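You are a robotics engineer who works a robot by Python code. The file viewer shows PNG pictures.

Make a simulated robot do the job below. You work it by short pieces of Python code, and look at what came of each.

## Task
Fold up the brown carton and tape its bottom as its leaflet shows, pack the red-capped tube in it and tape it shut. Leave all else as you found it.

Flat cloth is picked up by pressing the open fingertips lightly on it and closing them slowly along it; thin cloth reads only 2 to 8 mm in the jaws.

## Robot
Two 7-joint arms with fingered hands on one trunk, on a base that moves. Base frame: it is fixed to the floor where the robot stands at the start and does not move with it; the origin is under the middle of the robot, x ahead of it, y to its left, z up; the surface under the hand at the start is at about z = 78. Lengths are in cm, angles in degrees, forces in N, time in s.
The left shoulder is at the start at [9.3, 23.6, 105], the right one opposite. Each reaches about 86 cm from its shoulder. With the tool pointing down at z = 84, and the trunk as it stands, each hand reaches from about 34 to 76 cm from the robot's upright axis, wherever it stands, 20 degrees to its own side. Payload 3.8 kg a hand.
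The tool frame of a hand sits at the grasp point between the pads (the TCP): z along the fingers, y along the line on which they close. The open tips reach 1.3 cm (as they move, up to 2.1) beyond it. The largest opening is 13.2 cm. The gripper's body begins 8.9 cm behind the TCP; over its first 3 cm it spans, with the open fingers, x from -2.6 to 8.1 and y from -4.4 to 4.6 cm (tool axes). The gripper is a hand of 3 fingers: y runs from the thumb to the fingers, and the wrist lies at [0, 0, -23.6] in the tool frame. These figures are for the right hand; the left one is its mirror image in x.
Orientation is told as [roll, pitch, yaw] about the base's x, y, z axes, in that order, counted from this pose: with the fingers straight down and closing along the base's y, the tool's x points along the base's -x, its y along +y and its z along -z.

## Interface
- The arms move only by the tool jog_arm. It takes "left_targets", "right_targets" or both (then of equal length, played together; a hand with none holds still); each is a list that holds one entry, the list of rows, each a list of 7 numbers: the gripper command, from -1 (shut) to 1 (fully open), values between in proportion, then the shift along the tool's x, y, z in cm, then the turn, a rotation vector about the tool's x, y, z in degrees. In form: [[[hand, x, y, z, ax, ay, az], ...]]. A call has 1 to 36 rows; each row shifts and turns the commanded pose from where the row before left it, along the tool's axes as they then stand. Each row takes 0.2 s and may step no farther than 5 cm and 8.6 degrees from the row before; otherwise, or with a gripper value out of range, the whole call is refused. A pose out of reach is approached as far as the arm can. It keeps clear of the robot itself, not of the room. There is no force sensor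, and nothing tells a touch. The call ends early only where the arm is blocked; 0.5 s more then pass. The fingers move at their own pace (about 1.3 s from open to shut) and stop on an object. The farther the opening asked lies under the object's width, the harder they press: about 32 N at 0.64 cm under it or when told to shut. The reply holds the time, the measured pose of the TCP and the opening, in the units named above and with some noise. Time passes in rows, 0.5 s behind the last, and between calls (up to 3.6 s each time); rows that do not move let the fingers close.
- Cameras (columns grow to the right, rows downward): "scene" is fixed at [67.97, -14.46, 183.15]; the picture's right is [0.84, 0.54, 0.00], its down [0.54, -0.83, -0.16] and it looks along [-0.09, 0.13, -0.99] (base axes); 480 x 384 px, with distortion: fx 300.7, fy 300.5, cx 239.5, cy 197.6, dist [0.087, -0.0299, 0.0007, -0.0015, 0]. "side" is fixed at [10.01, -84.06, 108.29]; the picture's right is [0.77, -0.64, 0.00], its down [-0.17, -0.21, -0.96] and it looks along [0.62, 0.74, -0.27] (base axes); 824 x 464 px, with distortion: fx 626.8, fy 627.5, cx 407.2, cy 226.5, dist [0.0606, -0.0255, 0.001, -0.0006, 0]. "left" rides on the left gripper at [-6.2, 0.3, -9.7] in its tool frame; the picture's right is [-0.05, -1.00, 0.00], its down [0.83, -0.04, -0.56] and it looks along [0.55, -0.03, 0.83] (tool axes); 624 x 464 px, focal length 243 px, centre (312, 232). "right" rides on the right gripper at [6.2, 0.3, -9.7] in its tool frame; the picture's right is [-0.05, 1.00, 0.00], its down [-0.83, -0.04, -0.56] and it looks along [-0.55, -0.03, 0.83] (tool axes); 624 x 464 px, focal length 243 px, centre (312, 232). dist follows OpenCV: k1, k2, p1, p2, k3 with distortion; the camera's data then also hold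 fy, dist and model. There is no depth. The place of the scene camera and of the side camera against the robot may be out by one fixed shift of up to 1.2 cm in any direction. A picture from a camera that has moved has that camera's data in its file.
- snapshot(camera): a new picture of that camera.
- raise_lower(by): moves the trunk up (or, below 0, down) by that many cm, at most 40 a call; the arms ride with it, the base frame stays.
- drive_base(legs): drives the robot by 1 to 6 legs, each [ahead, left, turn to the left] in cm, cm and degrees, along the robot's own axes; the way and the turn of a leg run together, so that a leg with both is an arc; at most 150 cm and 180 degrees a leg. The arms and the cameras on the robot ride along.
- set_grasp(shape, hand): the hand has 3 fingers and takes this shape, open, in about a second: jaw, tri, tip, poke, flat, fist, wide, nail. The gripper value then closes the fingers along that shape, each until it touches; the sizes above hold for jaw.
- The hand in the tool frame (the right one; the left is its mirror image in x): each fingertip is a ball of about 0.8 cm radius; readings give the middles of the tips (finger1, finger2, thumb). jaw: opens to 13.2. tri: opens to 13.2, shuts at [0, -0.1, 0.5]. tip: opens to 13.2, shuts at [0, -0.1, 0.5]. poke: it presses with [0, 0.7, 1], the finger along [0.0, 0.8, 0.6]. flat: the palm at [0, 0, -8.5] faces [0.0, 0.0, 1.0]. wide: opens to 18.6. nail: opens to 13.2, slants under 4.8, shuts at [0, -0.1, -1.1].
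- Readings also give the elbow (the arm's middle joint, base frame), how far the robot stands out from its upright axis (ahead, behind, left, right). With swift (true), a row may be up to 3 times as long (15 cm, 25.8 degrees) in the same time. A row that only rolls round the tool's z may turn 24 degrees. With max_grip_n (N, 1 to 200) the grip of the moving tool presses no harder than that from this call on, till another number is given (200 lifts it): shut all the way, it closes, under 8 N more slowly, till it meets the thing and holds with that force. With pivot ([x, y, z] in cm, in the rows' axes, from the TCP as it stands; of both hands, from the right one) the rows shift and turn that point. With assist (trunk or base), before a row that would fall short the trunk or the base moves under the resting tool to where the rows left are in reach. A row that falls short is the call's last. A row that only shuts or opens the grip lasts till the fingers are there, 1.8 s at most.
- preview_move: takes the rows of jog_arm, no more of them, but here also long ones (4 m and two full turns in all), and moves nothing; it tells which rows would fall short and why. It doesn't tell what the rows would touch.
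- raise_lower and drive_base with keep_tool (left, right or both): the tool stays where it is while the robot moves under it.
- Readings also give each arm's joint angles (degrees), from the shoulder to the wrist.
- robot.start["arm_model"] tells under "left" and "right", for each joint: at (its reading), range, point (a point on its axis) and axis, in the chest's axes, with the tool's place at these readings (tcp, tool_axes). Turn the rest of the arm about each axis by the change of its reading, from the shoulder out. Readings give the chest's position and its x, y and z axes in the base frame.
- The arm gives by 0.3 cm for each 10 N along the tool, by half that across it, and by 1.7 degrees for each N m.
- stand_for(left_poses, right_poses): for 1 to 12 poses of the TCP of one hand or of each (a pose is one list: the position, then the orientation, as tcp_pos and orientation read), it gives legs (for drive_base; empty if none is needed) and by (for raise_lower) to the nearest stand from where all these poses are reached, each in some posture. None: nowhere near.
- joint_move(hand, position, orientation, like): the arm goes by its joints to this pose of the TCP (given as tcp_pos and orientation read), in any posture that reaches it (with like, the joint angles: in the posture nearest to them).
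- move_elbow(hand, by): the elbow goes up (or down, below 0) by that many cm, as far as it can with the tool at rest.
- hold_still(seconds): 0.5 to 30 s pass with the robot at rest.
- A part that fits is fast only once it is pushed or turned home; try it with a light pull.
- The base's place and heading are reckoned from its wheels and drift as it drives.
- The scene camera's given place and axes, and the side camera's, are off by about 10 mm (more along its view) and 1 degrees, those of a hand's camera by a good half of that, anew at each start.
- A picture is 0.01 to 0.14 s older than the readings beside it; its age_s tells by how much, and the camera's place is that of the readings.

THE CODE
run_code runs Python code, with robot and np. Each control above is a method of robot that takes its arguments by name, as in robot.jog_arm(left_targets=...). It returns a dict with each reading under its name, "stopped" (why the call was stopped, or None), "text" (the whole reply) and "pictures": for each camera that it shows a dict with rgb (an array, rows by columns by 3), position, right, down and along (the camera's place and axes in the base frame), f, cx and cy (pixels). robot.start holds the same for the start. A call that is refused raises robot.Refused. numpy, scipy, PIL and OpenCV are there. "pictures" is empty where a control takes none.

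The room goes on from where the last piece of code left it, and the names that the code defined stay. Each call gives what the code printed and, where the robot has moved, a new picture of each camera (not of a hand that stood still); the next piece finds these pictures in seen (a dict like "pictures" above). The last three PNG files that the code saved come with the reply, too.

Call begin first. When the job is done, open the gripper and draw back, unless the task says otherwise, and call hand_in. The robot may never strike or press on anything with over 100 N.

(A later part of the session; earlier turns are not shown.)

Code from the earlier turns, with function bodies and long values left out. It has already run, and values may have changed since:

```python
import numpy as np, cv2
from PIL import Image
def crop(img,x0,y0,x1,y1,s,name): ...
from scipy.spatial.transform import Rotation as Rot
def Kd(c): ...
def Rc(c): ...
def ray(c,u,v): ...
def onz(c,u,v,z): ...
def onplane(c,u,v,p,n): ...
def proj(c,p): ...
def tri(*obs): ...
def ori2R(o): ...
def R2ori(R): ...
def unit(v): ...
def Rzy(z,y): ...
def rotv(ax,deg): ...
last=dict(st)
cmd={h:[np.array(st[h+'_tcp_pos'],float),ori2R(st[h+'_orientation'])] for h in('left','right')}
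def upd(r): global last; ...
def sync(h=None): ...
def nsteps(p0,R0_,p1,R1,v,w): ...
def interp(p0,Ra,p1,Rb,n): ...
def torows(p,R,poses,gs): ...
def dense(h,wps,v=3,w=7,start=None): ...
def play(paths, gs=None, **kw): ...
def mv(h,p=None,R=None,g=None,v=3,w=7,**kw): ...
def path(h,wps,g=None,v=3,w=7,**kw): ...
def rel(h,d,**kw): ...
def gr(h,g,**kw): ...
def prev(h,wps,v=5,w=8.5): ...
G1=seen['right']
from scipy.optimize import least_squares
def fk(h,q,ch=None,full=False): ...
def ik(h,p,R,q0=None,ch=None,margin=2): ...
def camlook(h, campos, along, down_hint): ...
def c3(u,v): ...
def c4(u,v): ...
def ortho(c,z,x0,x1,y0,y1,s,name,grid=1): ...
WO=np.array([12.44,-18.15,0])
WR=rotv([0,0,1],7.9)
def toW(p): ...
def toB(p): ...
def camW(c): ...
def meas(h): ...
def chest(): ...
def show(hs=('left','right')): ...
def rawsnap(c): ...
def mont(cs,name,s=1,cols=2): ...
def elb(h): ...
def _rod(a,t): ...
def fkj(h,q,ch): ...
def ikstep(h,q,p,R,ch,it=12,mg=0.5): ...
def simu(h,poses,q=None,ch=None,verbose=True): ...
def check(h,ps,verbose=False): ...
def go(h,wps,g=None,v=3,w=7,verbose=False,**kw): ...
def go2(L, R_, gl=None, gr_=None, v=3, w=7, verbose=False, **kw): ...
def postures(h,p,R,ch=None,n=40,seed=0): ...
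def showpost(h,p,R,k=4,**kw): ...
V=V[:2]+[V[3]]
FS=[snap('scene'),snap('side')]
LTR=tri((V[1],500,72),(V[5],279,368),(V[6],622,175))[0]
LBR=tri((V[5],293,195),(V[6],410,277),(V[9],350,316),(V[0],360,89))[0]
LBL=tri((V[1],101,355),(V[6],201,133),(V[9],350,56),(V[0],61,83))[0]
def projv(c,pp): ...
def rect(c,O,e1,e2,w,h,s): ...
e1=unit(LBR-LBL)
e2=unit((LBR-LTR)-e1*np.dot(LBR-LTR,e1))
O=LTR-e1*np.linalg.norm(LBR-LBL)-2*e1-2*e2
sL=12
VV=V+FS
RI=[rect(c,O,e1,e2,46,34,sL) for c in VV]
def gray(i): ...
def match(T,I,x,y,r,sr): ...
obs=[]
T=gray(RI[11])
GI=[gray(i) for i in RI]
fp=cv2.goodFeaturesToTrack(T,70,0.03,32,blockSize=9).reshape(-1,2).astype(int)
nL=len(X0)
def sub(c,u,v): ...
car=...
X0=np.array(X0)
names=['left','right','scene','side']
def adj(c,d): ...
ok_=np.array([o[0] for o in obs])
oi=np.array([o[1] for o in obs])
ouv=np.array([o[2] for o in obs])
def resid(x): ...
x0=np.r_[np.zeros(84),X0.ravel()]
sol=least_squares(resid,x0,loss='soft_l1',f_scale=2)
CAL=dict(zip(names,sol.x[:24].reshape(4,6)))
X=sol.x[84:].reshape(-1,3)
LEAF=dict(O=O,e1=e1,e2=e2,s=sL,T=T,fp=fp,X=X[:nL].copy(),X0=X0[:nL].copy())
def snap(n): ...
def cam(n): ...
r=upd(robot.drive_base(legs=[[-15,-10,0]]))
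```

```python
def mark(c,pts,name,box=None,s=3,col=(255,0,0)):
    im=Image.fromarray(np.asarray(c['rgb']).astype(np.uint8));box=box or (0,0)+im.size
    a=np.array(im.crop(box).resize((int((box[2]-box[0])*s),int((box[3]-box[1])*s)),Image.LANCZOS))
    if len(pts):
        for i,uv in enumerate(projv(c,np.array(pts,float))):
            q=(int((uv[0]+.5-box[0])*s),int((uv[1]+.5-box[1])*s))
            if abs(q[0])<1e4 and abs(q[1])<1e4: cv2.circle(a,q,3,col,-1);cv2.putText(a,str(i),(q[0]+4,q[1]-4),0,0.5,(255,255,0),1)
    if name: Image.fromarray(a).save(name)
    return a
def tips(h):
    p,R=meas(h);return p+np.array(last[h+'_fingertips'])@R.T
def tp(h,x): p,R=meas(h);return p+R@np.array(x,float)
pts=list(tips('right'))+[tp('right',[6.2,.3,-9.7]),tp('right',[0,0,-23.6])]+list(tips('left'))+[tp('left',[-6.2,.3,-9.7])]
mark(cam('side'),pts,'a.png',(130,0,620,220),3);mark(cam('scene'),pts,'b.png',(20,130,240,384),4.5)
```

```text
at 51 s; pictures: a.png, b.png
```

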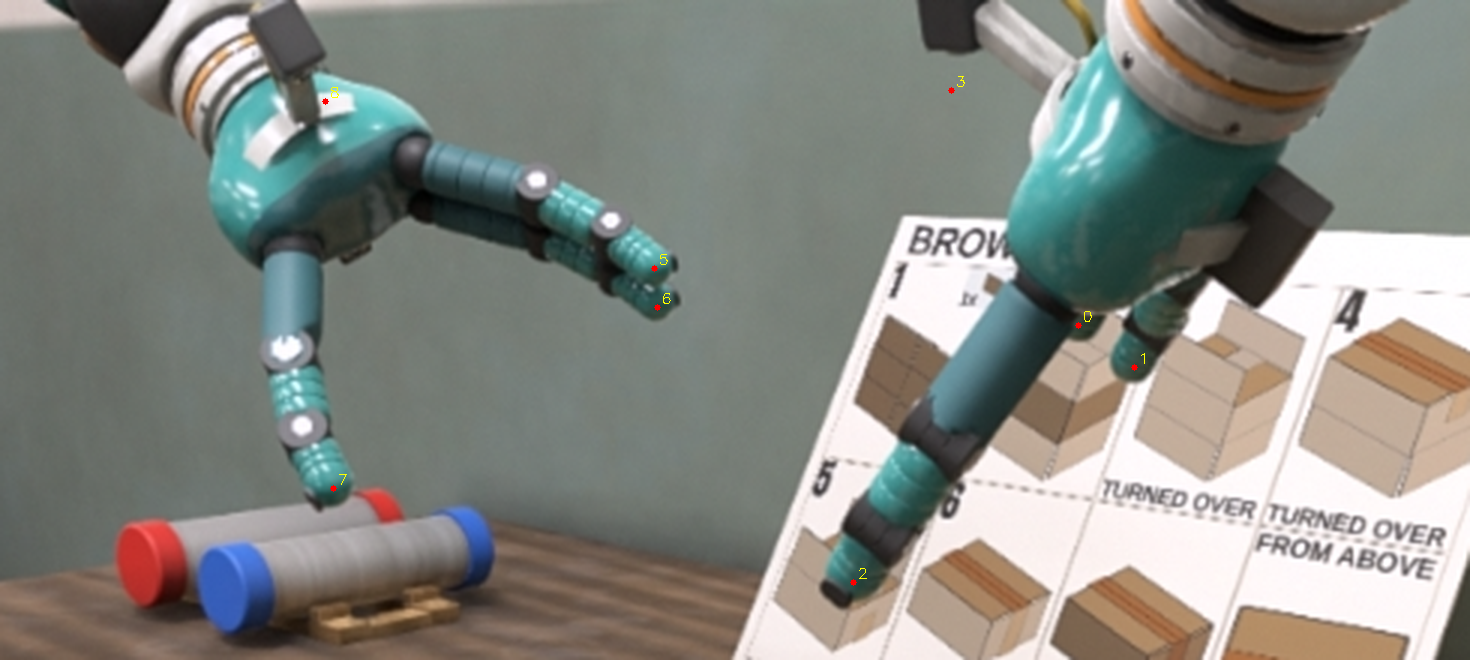

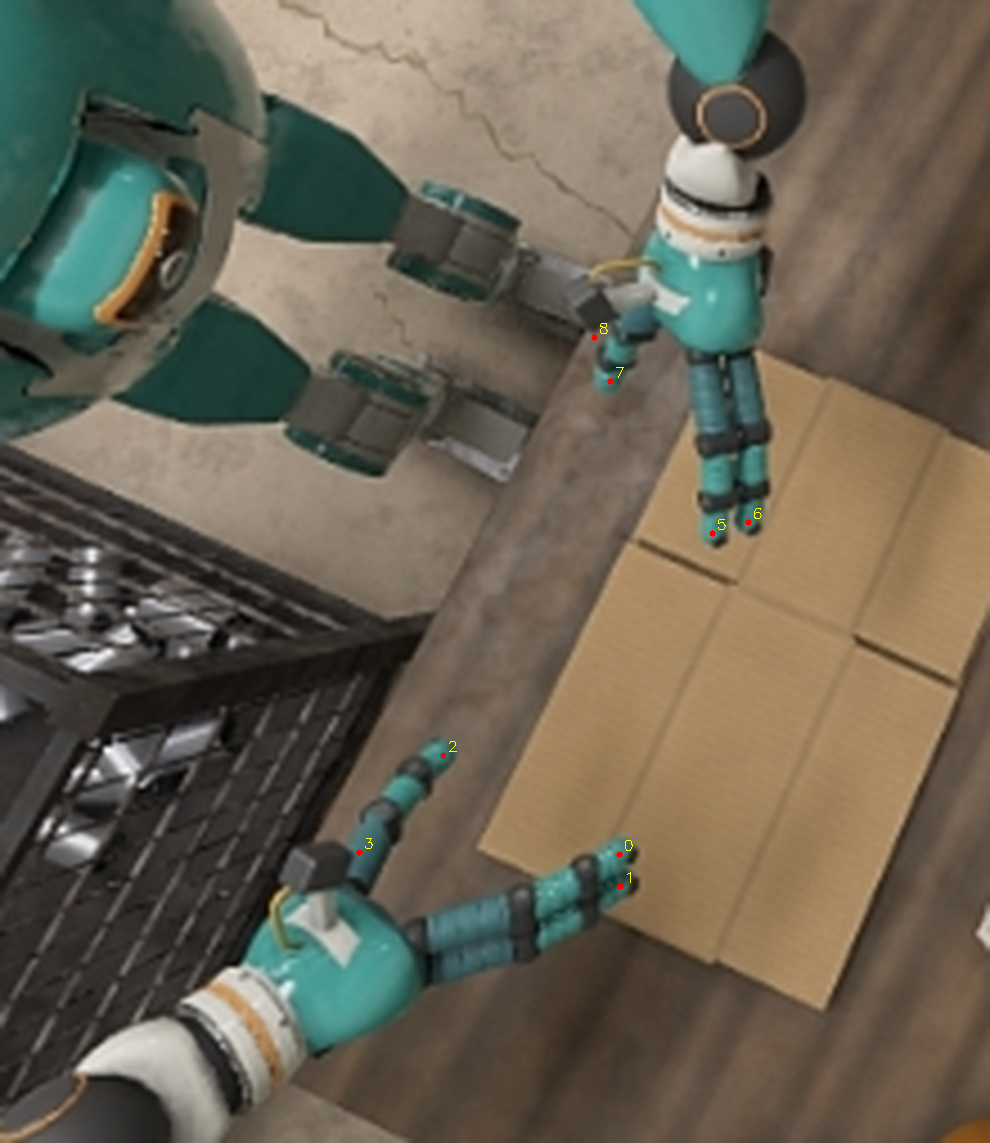

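```python
def gopen(w): return float(np.clip(w/13.2*2-1,-1,1))
RL=ori2R([0,-20,180]) if False else Rzy([np.sin(np.radians(20)),0,-np.cos(np.radians(20))],[0,-1,0])
RR=Rzy([np.sin(np.radians(50)),0,-np.cos(np.radians(50))],[-1,0,0])
go('left',[([46,-17,90],RL)],verbose=True)
for Rm in (ori2R([0,-20,10]),):
    o=simu('right',dense('right',[([33,-34,96],Rm),([27,-31,90],RR)]))
show()
```

```text
sim left maxerr 12.63 min elbow z 131 min wrist z 108 end elbow [ 18.   5. 131.] qend [ 145.   17. -146.   90. -164.   -3.  -89.] margins [22. 40.  0. 41.  0. 81. 83.]
NOT MOVED
sim right maxerr 4.27 min elbow z 81 min wrist z 104 end elbow [ -5. -35.  81.] qend [  24.    5.   -3.  144.   -6. -100. -172.] margins [82. 22. 80.  0. 49.  0.  0.]
left [ 35.09  -5.97 100.05] ori [  37.7  -39.5 -135.6] w 13.21 err [0. 0. 0.] 0.0 J [142, 61, -137, 106, -158, -30, -52] elb [ 15.  28. 132.]
right [ 37.14 -28.58  99.61] ori [ 29.2  34.5 -70.3] w 13.19 err [0. 0. 0.] 0.0 J [79, 87, -54, 110, 116, -50, 25] elb [  6. -62. 116.]
t 50.7 stopped None base [-1.26, -29.25, 8.1] chest [-12.96  -9.27 113.4 ]
at 51 s; pictures: none, as the robot has not moved
```

```python
import warnings; warnings.filterwarnings('ignore')
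def handpts(h,p,R,w=13.2):
    sx=1 if h=='right' else -1;y=w/2+1.6
    L=np.array([[0,-y,1.3],[2,y,1.3],[-2,y,1.3],[9*sx,0,-12],[-4.5*sx,0,-12],[0,5,-10],[0,-5,-10]])
    return p+L@R.T
def jmcheck(h,q1):
    ch=chest();q0=np.array(last[h+'_joint angles']);A=[];E=[];Wr=[]
    for s in np.linspace(0,1,21):
        p,R,J,ps=fkj(h,q0+(np.array(q1)-q0)*s,ch);A.append(handpts(h,p,R));E.append(ps[3]);Wr.append(ps[5])
    A=np.array(A).reshape(-1,3);print('jm',h,'hand box',A.min(0).round(0),A.max(0).round(0),'elbow minz %.0f wrist minz %.0f'%(np.array(E)[:,2].min(),np.array(Wr)[:,2].min()))
    return A,np.array(E)
def jm(h,p,R,like):
    r=upd(robot.joint_move(hand=h,position=[float(x) for x in toB(p)],orientation=[float(x) for x in R2ori(WR@R)],like=[float(x) for x in like]))
    if r['stopped']: print('STOPPED',r['stopped']);sync(h)
    else: cmd[h]=[np.array(p,float),R]
    return not r['stopped']
oL=showpost('left',[42,-8,98],RL,k=6)
oR=showpost('right',[30,-33,95],RR,k=8,n=80)
showpost('left',[46,-17,79],RL,k=3);showpost('right',[29,-31,81],RR,k=8,n=80);
```

```text
margin 35 [118.  41. -83.  90.  84. -80. -14.] elbow [ 23.  20. 122.] wrist [ 34.  -8. 120.]
  margin 30 [ 140.   38. -115.   90.  106.  -57.  -16.] elbow [ 19.  15. 132.] wrist [ 34.  -8. 120.]
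  margin 17 [ 149.   32. -130.   89.  120.  -46.  -22.] elbow [ 17.  12. 135.] wrist [ 34.  -8. 120.]
  margin 15 [ 100.   34.  -55.   90.   65. -100.  -19.] elbow [ 24.  19. 112.] wrist [ 34.  -8. 120.]
  margin 12 [  97.   32.  -51.   89.   61. -103.  -21.] elbow [ 24.  18. 111.] wrist [ 34.  -8. 120.]
  margin 11 [  96.   31.  -50.   89. -120.  104.  158.] elbow [ 24.  18. 110.] wrist [ 34.  -8. 120.]
  none
  margin 36 [ 111.   13. -103.   57.   86.  -58.  -17.] elbow [ 23.   6. 113.] wrist [ 38. -17. 101.]
  margin 36 [ 112.   13. -105.   57.   88.  -57.  -17.] elbow [ 23.   6. 113.] wrist [ 38. -17. 101.]
  margin 36 [ 95.  13. -73.  57.  58. -75. -23.] elbow [ 22.   8. 106.] wrist [ 38. -17. 101.]
  margin 4 [  25.   52.  -35.  140.   -0.  -81. -116.] elbow [ -3. -57.  91.] wrist [ 11. -31.  96.]
  margin 4 [  25.   53.  -36.  140.   -0.  -81. -115.] elbow [ -3. -57.  92.] wrist [ 11. -31.  96.]
  margin 4 [ 115.   54. -143.  140.    1.  -80.  -34.] elbow [ 20. -47. 120.] wrist [ 11. -31.  96.]
  margin 4 [ 114.   55. -142.  140.    1.  -80.  -35.] elbow [ 20. -48. 119.] wrist [ 11. -31.  96.]
  margin 4 [ 113.   56. -141.  140.    1.  -80.  -36.] elbow [ 20. -48. 119.] wrist [ 11. -31.  96.]
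  margin 4 [  29.   57.  -40.  140.   -0.  -81. -110.] elbow [ -1. -58.  94.] wrist [ 11. -31.  96.]
  margin 4 [  31.   58.  -43.  140.    0.  -81. -108.] elbow [ -1. -59.  94.] wrist [ 11. -31.  96.]
  margin 4 [ 110.   58. -137.  140.    1.  -80.  -40.] elbow [ 19. -50. 118.] wrist [ 11. -31.  96.]
at 51 s; pictures: none, as the robot has not moved
```

```python
r=upd(robot.drive_base(legs=[[-10,0,0]])); sync(); show()
def tiltR(t,az,y):
    # tool axis tilted t deg from straight down toward azimuth az
    t=np.radians(t);az=np.radians(az);return Rzy([np.sin(t)*np.cos(az),np.sin(t)*np.sin(az),-np.cos(t)],y)
RL=tiltR(28,0,[0,1,0]);RR=tiltR(45,0,[-1,0,0])
oL=showpost('left',[44,-10,96],RL,k=5)
oR=showpost('right',[28,-32,94],RR,k=8,n=80)
showpost('left',[45,-17,79],RL,k=3);showpost('right',[29,-31,81],RR,k=5,n=80);
```

```text
left [ 25.11  -6.17 100.22] ori [  37.8  -39.5 -135.7] w 13.21 err [0. 0. 0.] 0.0 J [142, 61, -137, 106, -158, -30, -52] elb [  5.  28. 132.]
right [ 27.12 -28.58  99.8 ] ori [ 29.2  34.3 -70.3] w 13.19 err [0. 0. 0.] 0.0 J [79, 87, -54, 110, 116, -50, 25] elb [ -4. -62. 117.]
t 52.2 stopped None base [-10.93, -30.64, 8.0] chest [-22.89  -9.2  113.29]
  margin 49 [120.  28. -94.  60. -95.  66. -28.] elbow [ 13.  12. 121.] wrist [ 33. -10. 117.]
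  margin 37 [ 108.   26.  -71.   60. -114.   78.  -32.] elbow [ 14.  13. 115.] wrist [ 33. -10. 117.]
  margin 28 [101.  22. -53.  60.  50. -87. 143.] elbow [ 14.  12. 111.] wrist [ 33. -10. 117.]
  margin 27 [ 99.  21. -50.  59.  48. -88. 142.] elbow [ 14.  12. 110.] wrist [ 33. -10. 117.]
  margin 27 [ 99.  21. -50.  60.  47. -88. 142.] elbow [ 14.  12. 110.] wrist [ 33. -10. 117.]
  margin 12 [  46.   42.  -12.  132.   27. -102. -137.] elbow [ -2. -51.  92.] wrist [ 11. -32. 111.]
  margin 12 [  55.   63.  -30.  132.   37.  -89. -117.] elbow [ -1. -58. 102.] wrist [ 11. -32. 111.]
  margin 12 [  55.   63.  -30.  132.   37.  -89. -116.] elbow [ -1. -58. 102.] wrist [ 11. -32. 111.]
  margin 11 [  59.   68.  -36.  133.   39.  -86. -112.] elbow [ -1. -59. 105.] wrist [ 11. -32. 111.]
  margin 11 [  60.   69.  -37.  133.   39.  -85. -111.] elbow [ -1. -59. 106.] wrist [ 11. -32. 111.]
  margin 11 [  60.   69.  -38.  133.   39.  -85. -111.] elbow [ -1. -59. 106.] wrist [ 11. -32. 111.]
  margin 11 [  61.   70.  -39.  133.   39.  -84. -110.] elbow [ -1. -59. 106.] wrist [ 11. -32. 111.]
  margin 11 [  64.   72.  -43.  133.   40.  -82. -107.] elbow [ -1. -59. 108.] wrist [ 11. -32. 111.]
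  none
  margin 22 [  40.   50.  -33.  122.   16.  -78. -122.] elbow [ -5. -55.  93.] wrist [ 12. -31.  98.]
  margin 22 [  41.   51.  -35.  122.   17.  -77. -121.] elbow [ -5. -55.  93.] wrist [ 12. -31.  98.]
  margin 22 [  42.   52.  -36.  122.   17.  -77. -120.] elbow [ -5. -55.  94.] wrist [ 12. -31.  98.]
  margin 22 [  44.   55.  -39.  122.   18.  -76. -116.] elbow [ -4. -56.  95.] wrist [ 12. -31.  98.]
  margin 22 [  47.   58.  -44.  122.   18.  -75. -112.] elbow [ -3. -57.  97.] wrist [ 12. -31.  98.]
at 52 s; pictures: scene, right, left, side
```

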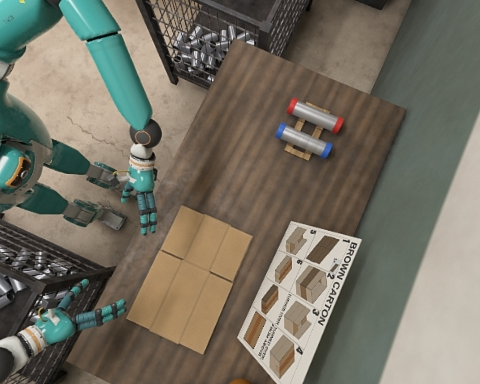

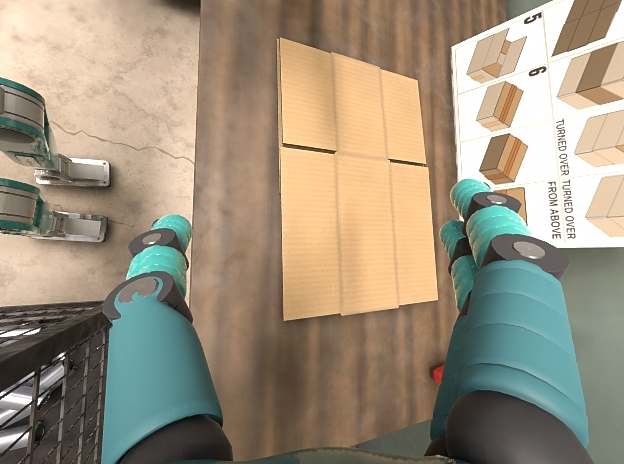

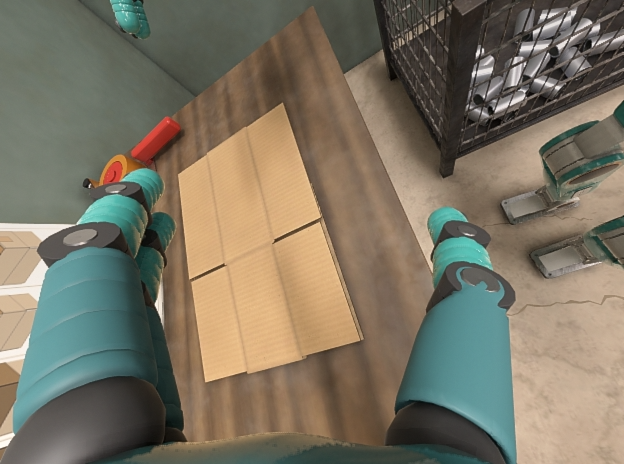

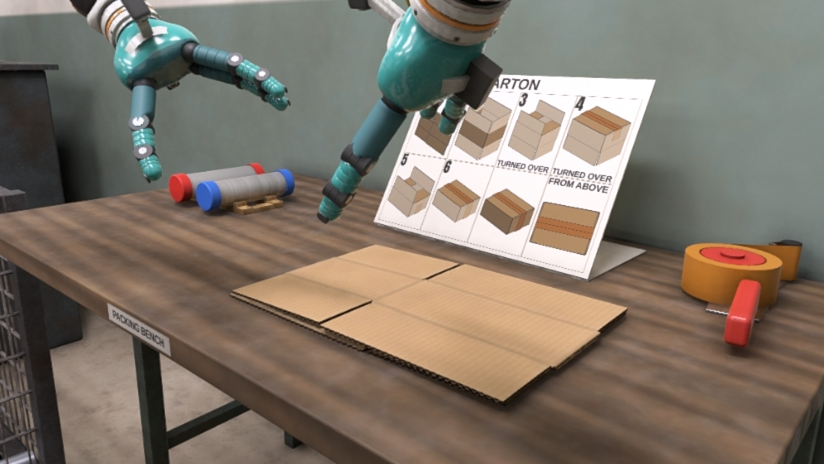

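```python
RL=tiltR(38,0,[0,1,0])
oL=showpost('left',[42,-8,96],RL,k=2);showpost('left',[43.5,-12,79],RL,k=2)
A,E=jmcheck('left',oL[0][1])
qR,e,_=ikstep('right',[80,80,-70,132,40,-75,-85],np.array([28,-32,94.]),RR,chest(),it=60);print(qR,e)
A2,E2=jmcheck('right',qR)
if A[:,2].min()>85 and A2[:,2].min()>85:
    jm('right',[28,-32,94],RR,qR); jm('left',[42,-8,96],RL,oL[0][1]); show()
```

```text
margin 50 [ 118.   37.  -94.   81. -113.   65.  -10.] elbow [ 13.  18. 121.] wrist [ 27.  -8. 115.]
  margin 35 [ 102.   34.  -68.   81. -129.   80.  -19.] elbow [ 14.  19. 113.] wrist [ 27.  -8. 115.]
  margin 39 [ 103.   19.  -98.   60. -125.   54.   -6.] elbow [ 14.  11. 110.] wrist [ 29. -12.  98.]
  margin 28 [ 73.   5. -34.  60.   6. -74. 139.] elbow [ 7.  9. 95.] wrist [ 29. -12.  98.]
jm left hand box [ 18. -18.  94.] [ 51.   6. 115.] elbow minz 121 wrist minz 114
[ 84.96  80.19 -69.05 133.54  41.59 -72.31 -95.56] 0.011284270457738853
jm right hand box [ 13. -41.  87.] [ 36. -22. 113.] elbow minz 115 wrist minz 111
left [42.08 -8.03 95.99] ori [  0.1 -38.4   0. ] w 13.21 err [ 0.08 -0.03 -0.01] 0.4 J [118, 37, -93, 82, -114, 65, -10] elb [ 13.  17. 121.]
right [ 27.99 -31.99  93.95] ori [-45.   -0.2  90. ] w 13.19 err [-0.01  0.01 -0.05] 0.2 J [84, 80, -67, 134, 42, -73, -96] elb [  0. -59. 115.]
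t 58.0 stopped None base [-10.98, -30.64, 8.0] chest [-22.86  -9.31 113.38]
at 58 s; pictures: scene, right, left, side
```

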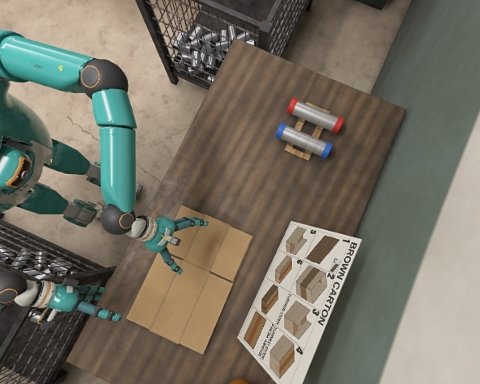

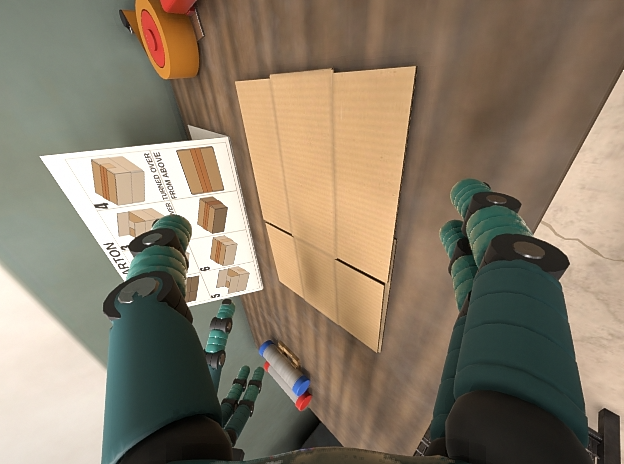

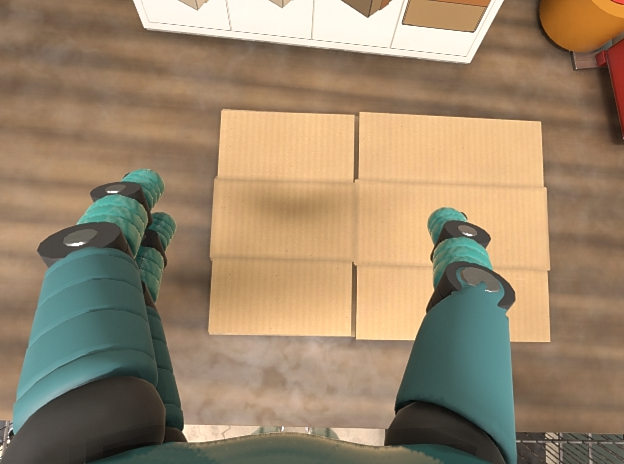

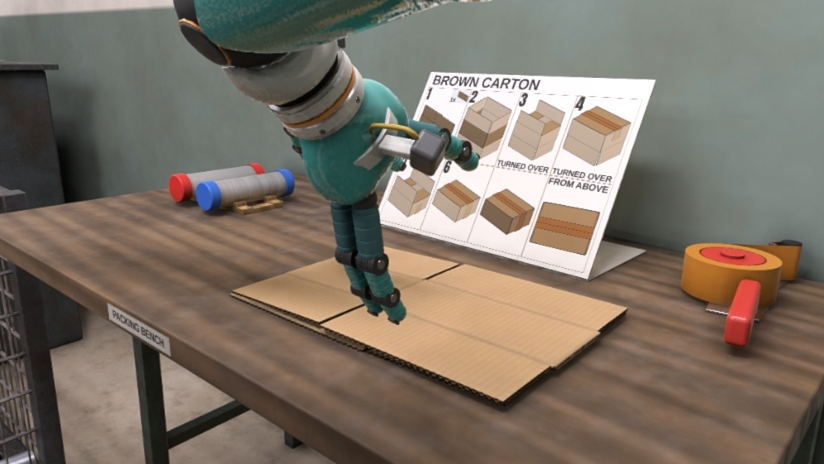

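```python
FIX={'scene':adj(FS[0],CAL['scene']),'side':adj(FS[1],CAL['side'])}
def _fin(c,n):
    if n in FIX:
        d=dict(FIX[n]);d['rgb']=c['rgb'];return d
    d=camW(c);d['name']=n;d['tool']=meas(n);return adj(d,CAL[n])
def snap(n): return _fin(robot.snapshot(camera=n)['pictures'][n],n)
def cam(n): return _fin(seen[n],n)
# leaflet template in calibrated frame
Xl=LEAF['X'];cen=Xl.mean(0);nl=np.linalg.svd(Xl-cen)[2][2];nl*=np.sign(-nl[0])
le1=unit(np.cross([0,0,1],nl));le1*=np.sign(-le1[1]);le2=np.cross(nl,le1);le2*=np.sign(-le2[2]);LO=cen-le1*24-le2*18
LT=gray(rect(FIX['side'],LO,le1,le2,48,36,12));LF=[f for f in cv2.goodFeaturesToTrack(LT,70,0.03,30,blockSize=9).reshape(-1,2).astype(int) if 50<f[1]<390 and 40<f[0]<530]
print(cen,nl,le1,len(LF))
def leafobs(c):
    I=gray(rect(c,LO,le1,le2,48,36,12));o=[]
    for x,y in LF:
        m=match(LT,I,x,y,20,30)
        if m and m[2]>0.85: o.append((LO+x/12*le1+y/12*le2,projv(c,(LO+m[0]/12*le1+m[1]/12*le2)[None])[0]))
    return o
def reloc(cs,extra=(),apply=False):
    global WO,WR
    ob=[(c,p,uv) for c in cs for p,uv in leafobs(c)]+list(extra)
    cp=chest()[0]*[1,1,0]
    def f(x):
        Rz=rotv([0,0,1],x[2]);t=np.array([x[0],x[1],x[3]])
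        return np.r_[np.concatenate([projv(c,(Rz@(np.array(p)-cp)+cp+t)[None])[0]-uv for c,p,uv in ob]),x[2]/0.3,x[3]/0.05]
    s=least_squares(f,np.zeros(4),loss='soft_l1');x=s.x
    print('reloc n',len(ob),'dx,dy,dyaw,dz',x,'res',np.median(np.abs(s.fun)).round(2))
    if apply:
        Rz=rotv([0,0,1],x[2]);t=np.array([x[0],x[1],0])
        old={h:(toB(cmd[h][0]),WR@cmd[h][1]) for h in cmd}
        WO=WO+WR@(cp+t-Rz@cp);WR=WR@Rz
        for h in cmd: cmd[h]=[toW(old[h][0]),WR.T@old[h][1]]
    return x
cL=cam('left');cR=cam('right')
ex=[(cL,X[nL],sub(cL,541,122)),(cL,X[nL+1],sub(cL,221,110)),(cL,X[nL+2],sub(cL,209,333)),(cL,X[nL+3],sub(cL,550,342)),(cR,X[nL],sub(cR,235,81)),(cR,X[nL+3],sub(cR,415,67))]
for c,p,uv in ex: print(p,onz(c,*uv,p[2])-p)
reloc([cL,cR],ex*4)
```

```text
[73.85 -8.18 90.93] [-0.86  0.02  0.51] [-0.02 -1.    0.  ] 57
[ 58.49 -37.85  79.26] [-0.03  0.24  0.  ]
[57.28  2.72 78.67] [-0.12  0.06  0.  ]
[30.16  1.94 78.64] [-0.03  0.14  0.  ]
[ 31.15 -38.43  79.27] [-0.04 -0.09  0.  ]
[ 58.49 -37.85  79.26] [ 0.12 -0.02  0.  ]
[ 31.15 -38.43  79.27] [-0.1   0.08  0.  ]
reloc n 75 dx,dy,dyaw,dz [ 0.01  0.26 -0.19  0.02] res 0.53
at 58 s; pictures: none, as the robot has not moved
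```

```python
reloc([cL,cR],ex*4,apply=True)
RL=rotv([1,0,0],3)@tiltR(38,0,[0,1,0])
go('left',[([44,-12,82],RL)],v=2.5)
def touch(h,d,step,n,thr=0.12,verbose=True):
    d=unit(d);e0=np.dot(meas(h)[0]-cmd[h][0],d);t0=np.array(last[h+'_fingertips'])
    for i in range(n):
        ok=play({h:[(cmd[h][0]+d*step,cmd[h][1])]})
        e=np.dot(meas(h)[0]-cmd[h][0],d)-e0;dt=np.abs(np.array(last[h+'_fingertips'])-t0).max()
        if verbose: print(i,'cmd',cmd[h][0],'lag %.2f'%-e,'tipdefl %.2f'%dt,'tips z',tips(h)[:,2])
        if not ok or -e>thr or dt>thr*1.5: return True
    return False
print(tips('left'))
touch('left',[0,0,-1],0.25,9,thr=0.15)
show(['left'])
```

```text
reloc n 75 dx,dy,dyaw,dz [ 0.01  0.26 -0.19  0.02] res 0.53
[[ 45.1   -4.71  82.9 ]
 [ 43.24  -4.68  81.33]
 [ 44.06 -19.63  81.37]]
0 cmd [ 44.   -12.    81.75] lag -0.27 tipdefl 0.00 tips z [82.39 80.82 80.84]
1 cmd [ 44.  -12.   81.5] lag -0.16 tipdefl 0.00 tips z [82.24 80.67 80.71]
2 cmd [ 44.   -12.    81.25] lag -0.14 tipdefl 0.00 tips z [82.01 80.44 80.48]
3 cmd [ 44. -12.  81.] lag -0.05 tipdefl 0.00 tips z [81.85 80.28 80.32]
4 cmd [ 44.   -12.    80.75] lag 0.15 tipdefl 0.00 tips z [81.77 80.2  80.3 ]
left [ 43.98 -12.04  81.01] ori [  3.6 -37.8  -2.4] w 13.21 err [-0.02 -0.04  0.26] 0.3 J [105, 19, -98, 59, -122, 56, -10] elb [ 14.  10. 111.]
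t 62.0 stopped None base [-10.98, -30.64, 8.0] chest [-22.91  -9.55 113.39]
at 62 s; pictures: scene, left, side
```

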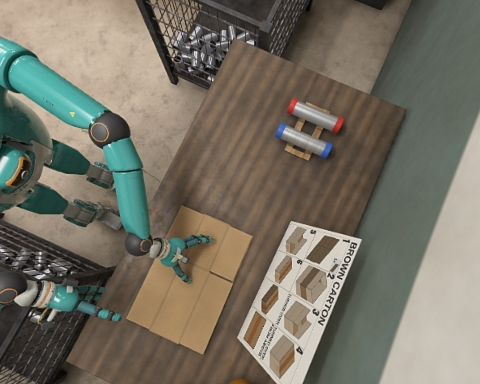

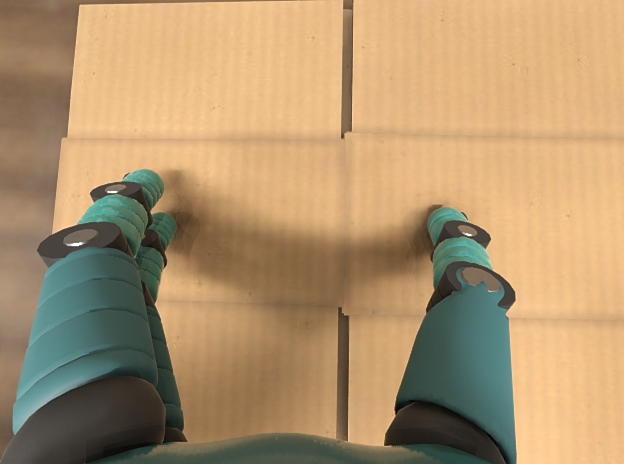

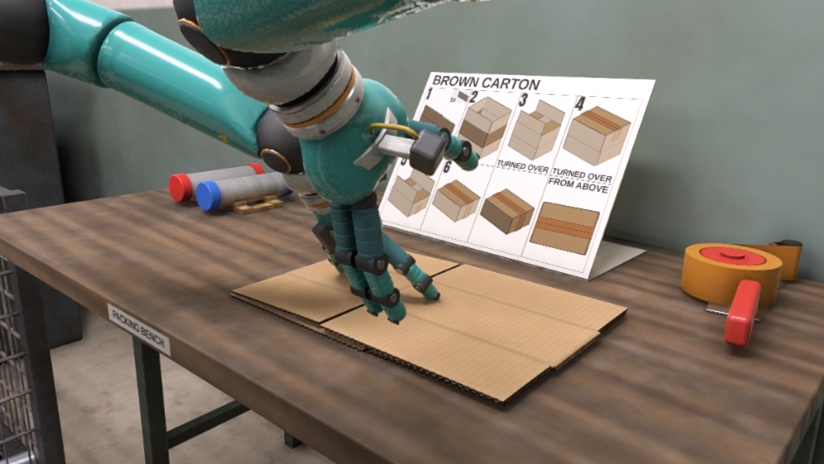

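```python
gr('right',gopen(6.0));print(last['right_fingertips'])
def tcp_for(h,R,pt,loc): return np.array(pt,float)-R@np.array(loc,float)
FT=np.array(last['right_fingertips']);fm=FT[:2].mean(0)
go('right',[(tcp_for('right',RR,[28,-31,82],fm),RR),(tcp_for('right',RR,[28,-31,80.2],fm),RR)],v=2,verbose=True)
robot.hold_still(seconds=0.5)
touch('right',[0,0,-1],0.2,10,thr=0.22)
show()
```

```text
[[1.18, 3.82, 0.47], [-1.16, 3.79, 0.48], [-0.01, -3.91, 0.37]]
sim right maxerr 0.00 min elbow z 108 min wrist z 100 end elbow [  2. -57. 108.] qend [ 74.  69. -74. 123.  25. -68. -92.] margins [ 88.  69.  73.  12. 126.  43.  77.]
0 cmd [ 30.35 -30.99  83.03] lag 0.04 tipdefl 0.00 tips z [80.08 80.1  85.62]
1 cmd [ 30.35 -30.99  82.83] lag -0.05 tipdefl 0.00 tips z [79.79 79.81 85.33]
2 cmd [ 30.35 -30.99  82.63] lag -0.18 tipdefl 0.00 tips z [79.46 79.48 85.  ]
3 cmd [ 30.35 -30.99  82.43] lag -0.09 tipdefl 0.00 tips z [79.35 79.37 84.89]
4 cmd [ 30.35 -30.99  82.23] lag 0.01 tipdefl 0.00 tips z [79.25 79.27 84.79]
5 cmd [ 30.35 -30.99  82.03] lag -0.11 tipdefl 0.00 tips z [78.93 78.95 84.47]
6 cmd [ 30.35 -30.99  81.83] lag -0.03 tipdefl 0.00 tips z [78.81 78.83 84.35]
7 cmd [ 30.35 -30.99  81.63] lag 0.09 tipdefl 0.18 tips z [78.83 78.83 84.27]
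8 cmd [ 30.35 -30.99  81.43] lag 0.30 tipdefl 0.26 tips z [78.84 78.98 84.27]
left [ 43.95 -12.04  80.98] ori [  3.3 -37.7  -2. ] w 13.19 err [-0.05 -0.04  0.23] 0.5 J [105, 19, -98, 59, -122, 56, -9] elb [ 14.  10. 111.]
right [ 30.3  -31.04  81.78] ori [-44.8  -0.2  90.1] w 5.87 err [-0.05 -0.05  0.35] 0.3 J [72, 68, -74, 121, 23, -67, -92] elb [  2. -57. 107.]
t 71.2 stopped None base [-10.98, -30.64, 8.0] chest [-23.02  -9.47 113.22]
at 71 s; pictures: scene, right, side
```

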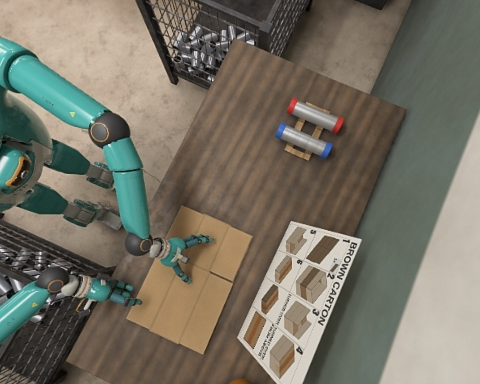

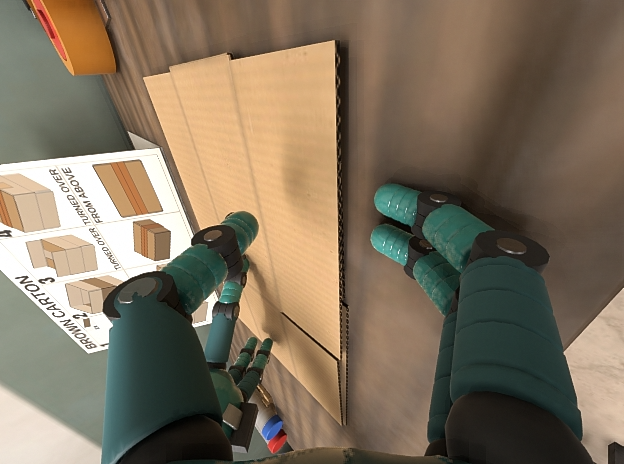

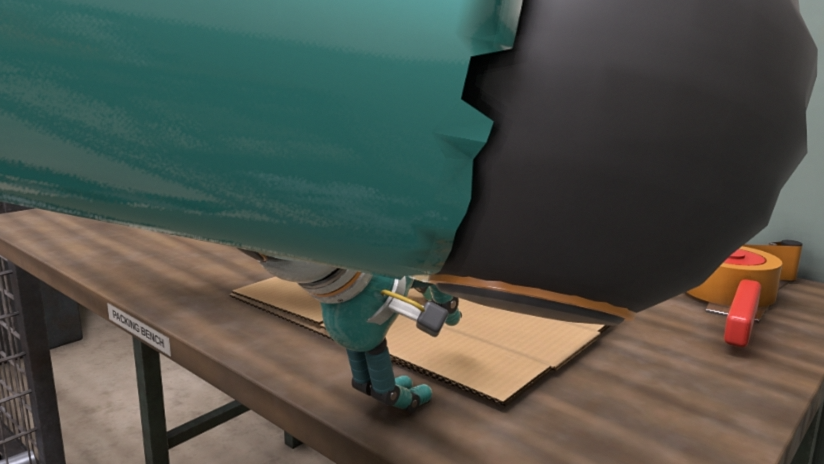

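```python
rel('right',[0,0,0.35]);print(tips('right'))
p0=cmd['right'][0].copy();t0=tips('right')[:2].mean(0)
def ftip(x,z,y=-31): return p0+np.array([x,y,z])-t0
go('right',[(ftip(30.1,78.9),None),(ftip(30.45,79.0),None)],v=0.5)
c1=snap('right')
go('right',[(ftip(30.75,79.8),None),(ftip(31.2,80.8),None)],v=0.3)
c2=snap('right');show()
mont([c1,c2],'a.png',1.25)
```

```text
[[ 27.86 -32.17  78.68]
 [ 27.84 -29.77  78.71]
 [ 33.29 -30.94  84.37]]
left [ 44.01 -12.05  80.98] ori [  3.2 -37.7  -1.9] w 13.18 err [ 0.01 -0.05  0.23] 0.5 J [105, 19, -98, 59, -123, 56, -9] elb [ 14.  10. 111.]
right [ 33.64 -30.91  84.  ] ori [-45.   -0.2  90.2] w 5.99 err [-0.06  0.11  0.12] 0.3 J [76, 67, -72, 116, 28, -65, -96] elb [  4. -57. 108.]
t 75.3 stopped None base [-10.97, -30.64, 8.0] chest [-22.89  -9.59 113.29]
at 75 s; pictures: scene, right, side, a.png
```

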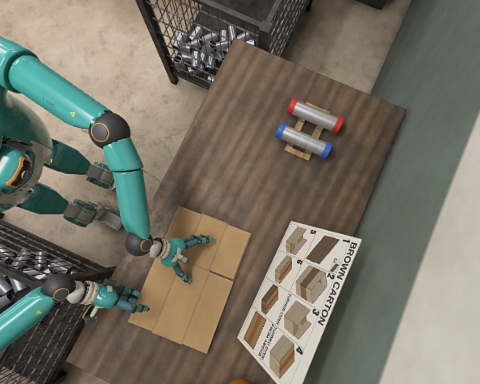

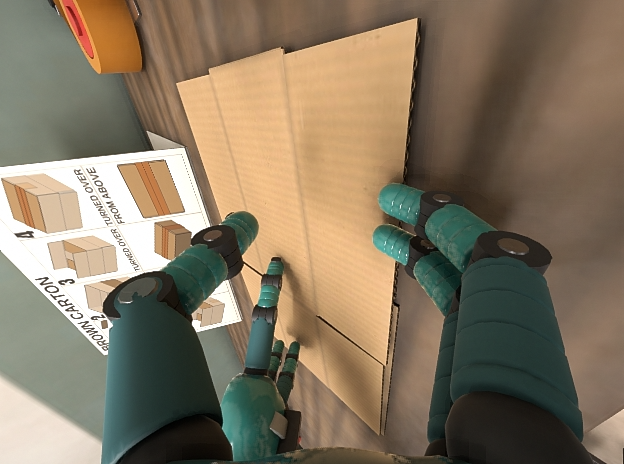

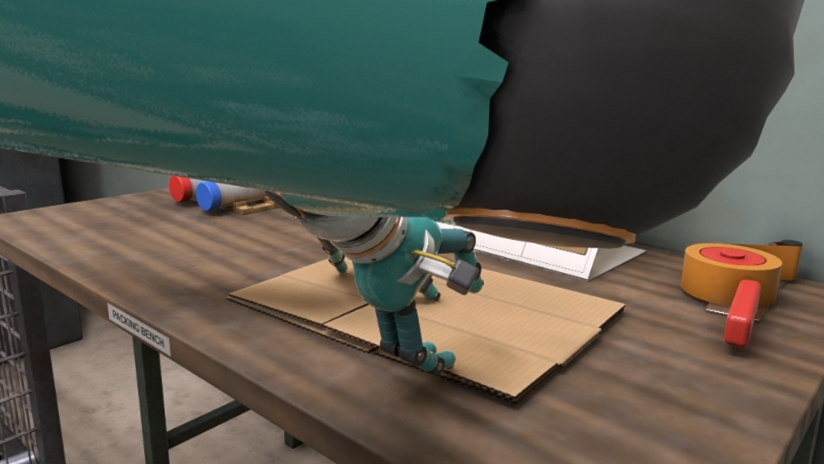

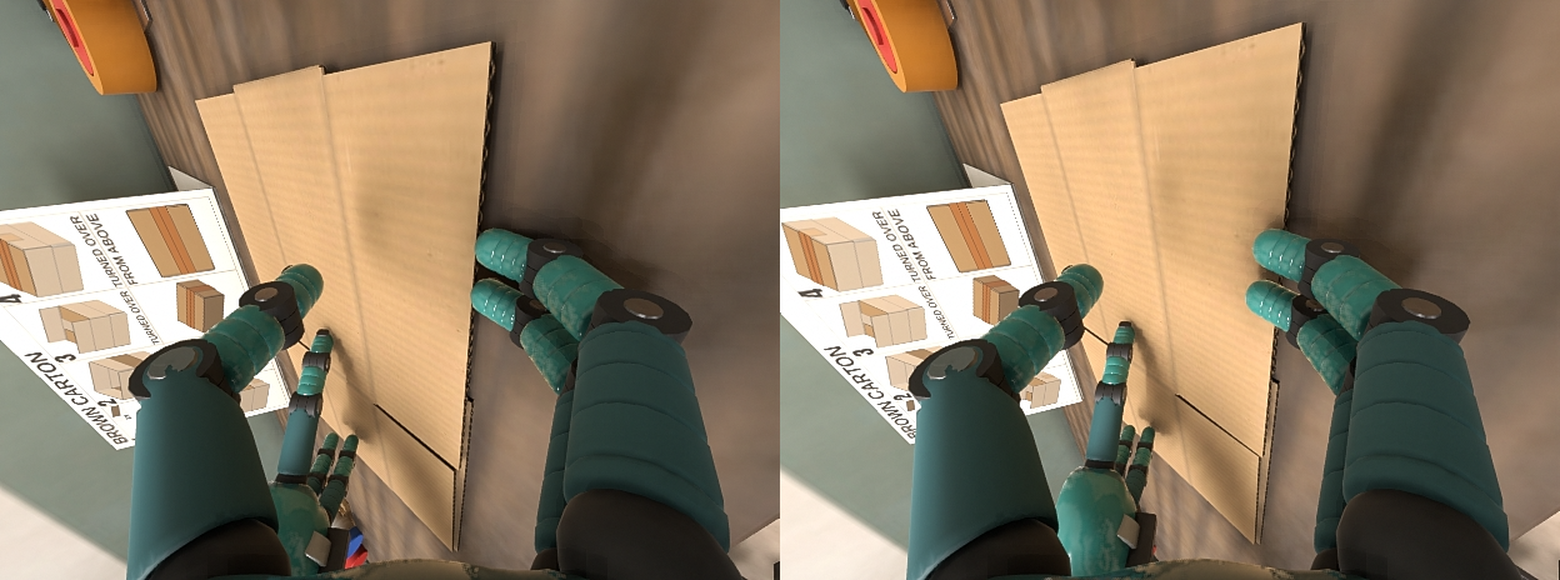

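```python
go('right',[(cmd['right'][0]+[-3.5,0,0.3],None),(cmd['right'][0]+[-5,0,-1.0],None)],v=1)
c1=snap('right');print(tips('right'))
mark(c1,[],'a.png',(270,20,400,440),3.5)
mark(snap('side'),[],'b.png',(220,270,600,420),4)
mark(G1 if False else snap('left'),[],'c.png',(0,0,624,464),2)
```

```text
[[ 26.35 -32.36  79.97]
 [ 26.48 -29.86  80.12]
 [ 31.79 -31.12  85.59]]
at 77 s; pictures: scene, right, side, a.png, b.png, c.png
```

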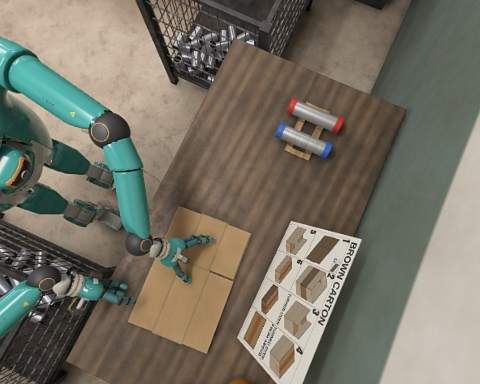

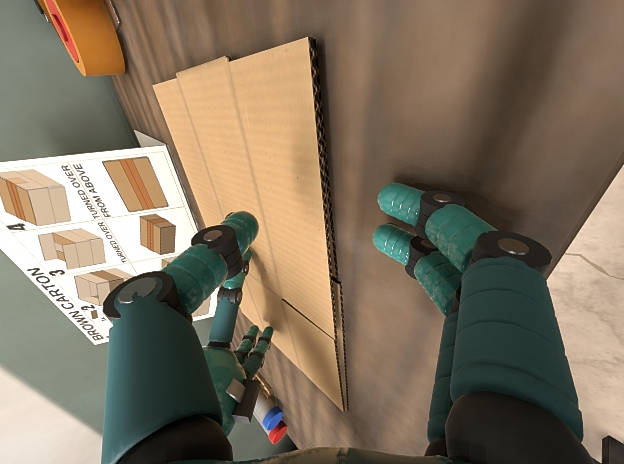

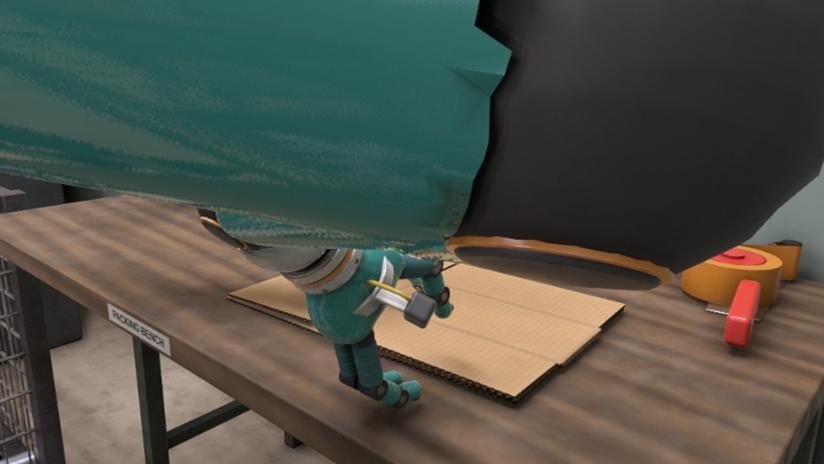

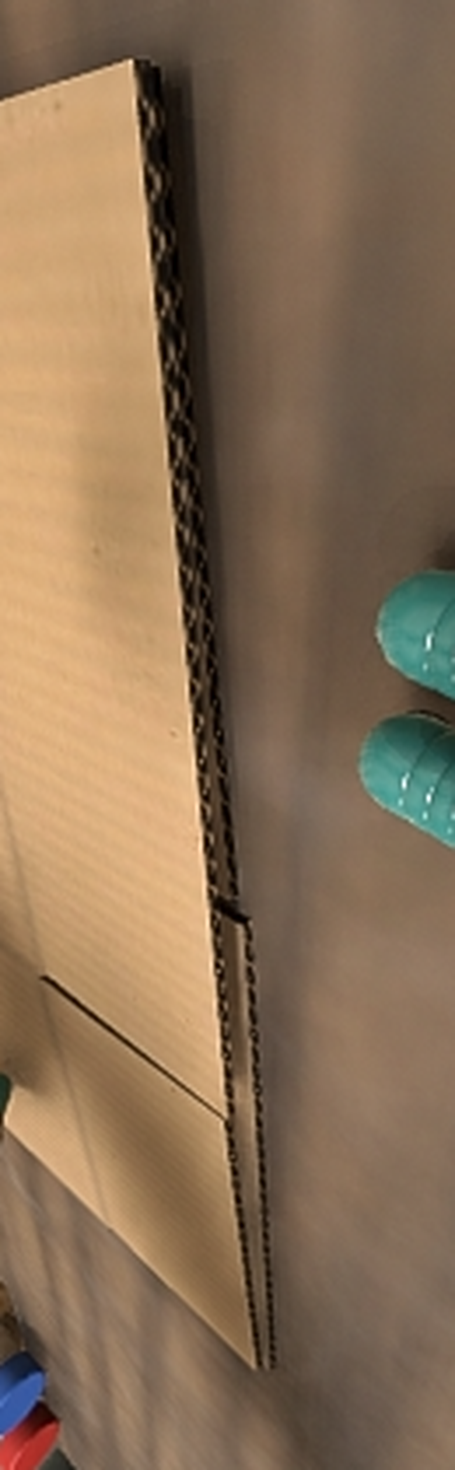

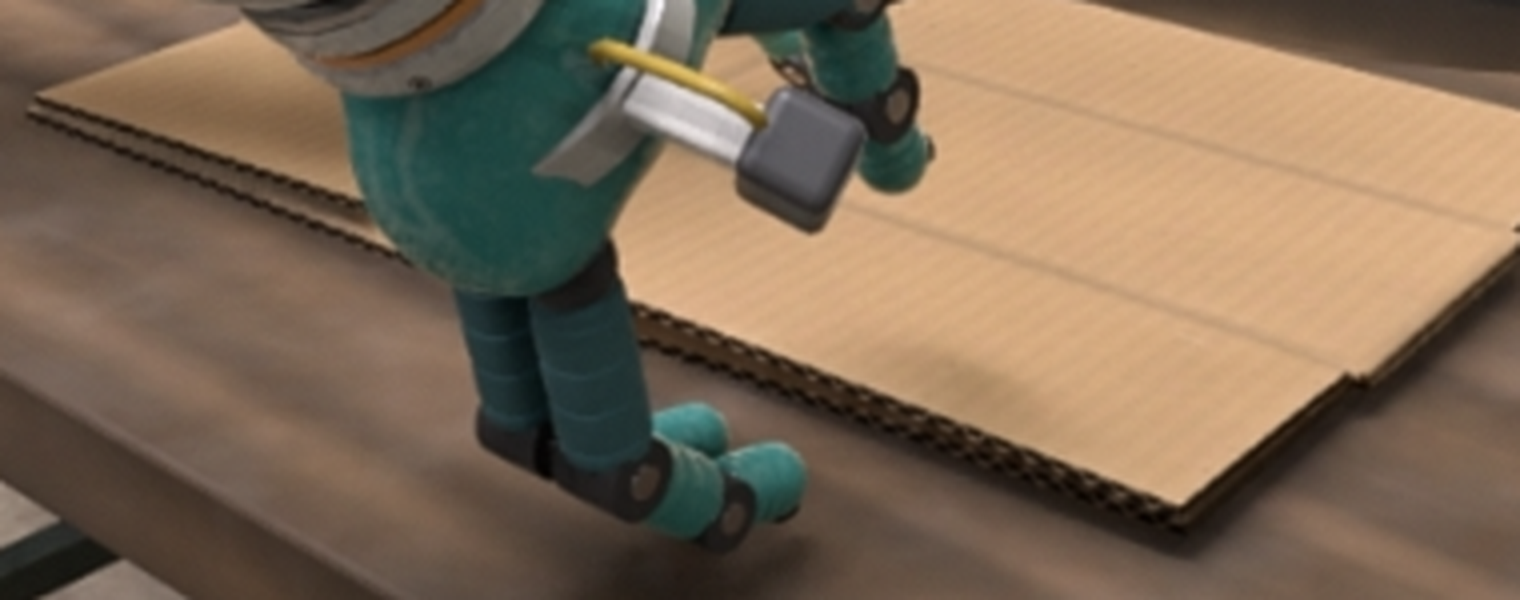

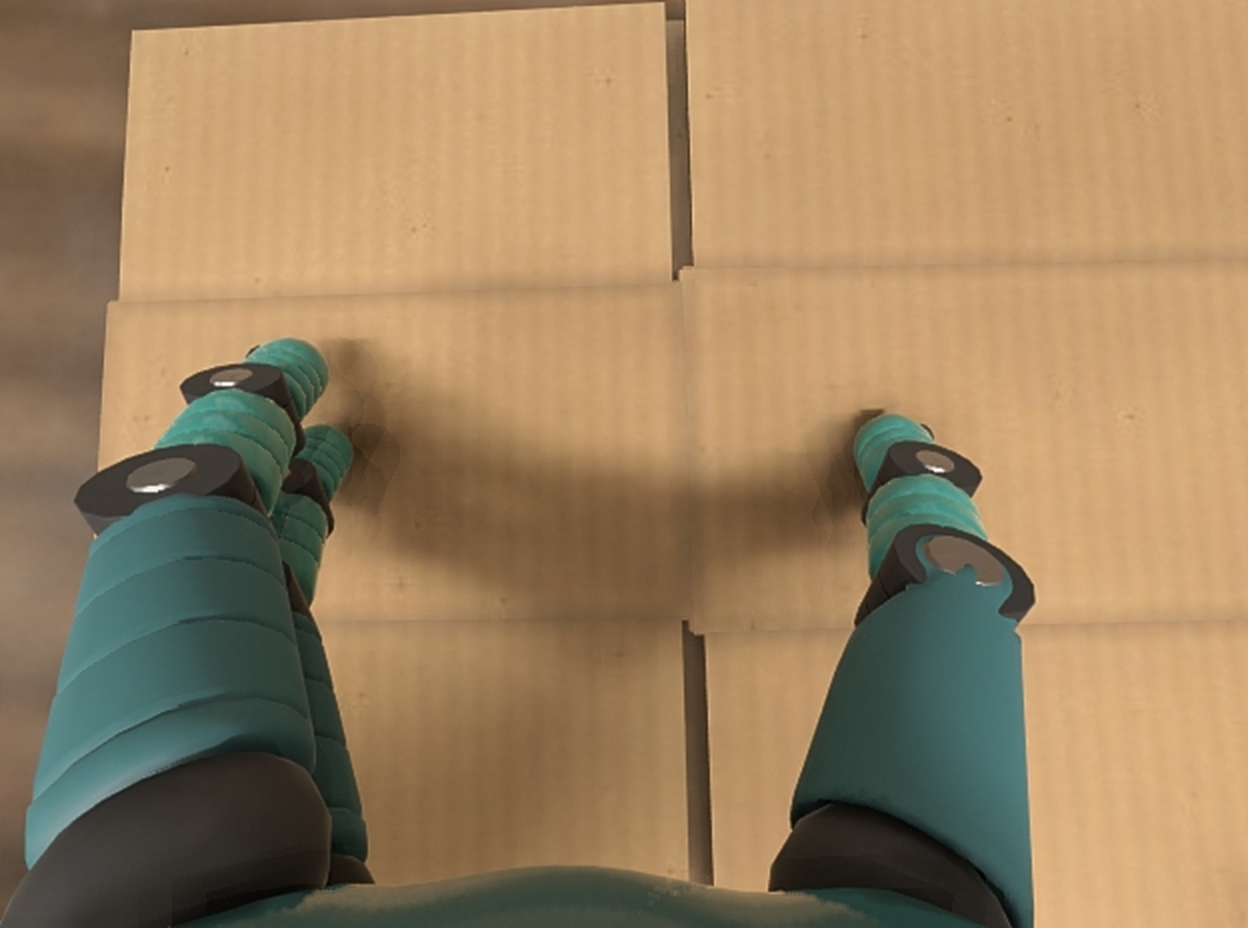

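```python
rel('left',[0,0,2.0]);gr('left',gopen(9.5))
RL=rotv([1,0,0],1.0)@tiltR(38,0,[0,1,0])
FTl=np.array(last['left_fingertips']);print(FTl)
go('left',[(tcp_for('left',RL,[45,-12.3,80.8],FTl[2]),RL)],v=1.5);print(tips('left'))
for i in range(4):
    rel('left',[0,0,-0.25]);print(meas('left')[0]-cmd['left'][0],tips('left')[:,2],last['left_width'])
go('right',[(tcp_for('right',RR,[27.5,-19.5,79.6],fm),RR)],v=2,verbose=True)
c1=snap('right');print(tips('right'));show()
mark(c1,[],'a.png',(290,60,440,400),4)
```

```text
[[-1.24  5.38  0.57]
 [ 1.23  5.42  0.46]
 [-0.08 -5.55  0.52]]
[[ 45.95  -1.19  81.79]
 [ 44.04  -1.18  80.24]
 [ 44.92 -12.41  80.89]]
[-0.08  0.07  0.06] [81.56 80.02 80.67] 9.38
[0.01 0.   0.08] [81.33 79.87 80.44] 9.42
[ 0.02 -0.03  0.3 ] [81.31 79.85 80.4 ] 9.42
[ 0.04 -0.01  0.46] [81.24 79.76 80.29] 9.44
sim right maxerr 0.00 min elbow z 104 min wrist z 99 end elbow [  8. -49. 104.] qend [ 79.  49. -75. 117.  23. -82. -88.] margins [ 91.  72.  72.  19. 141.  33.  82.]
[[ 27.48 -20.82  79.61]
 [ 27.61 -18.32  79.76]
 [ 32.92 -19.58  85.23]]
left [44.64 -6.74 80.76] ori [  1.6 -38.1  -1. ] w 9.56 err [0.03 0.02 0.5 ] 0.3 J [104, 28, -98, 67, -125, 54, -8] elb [ 14.  15. 112.]
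right [ 29.89 -19.6   82.73] ori [-45.   -0.2  90.2] w 5.99 err [ 0.04 -0.11  0.1 ] 0.3 J [79, 49, -75, 118, 23, -82, -88] elb [  8. -49. 104.]
t 84.7 stopped None base [-10.97, -30.64, 8.0] chest [-22.94  -9.59 113.36]
at 85 s; pictures: scene, right, left, side, a.png
```

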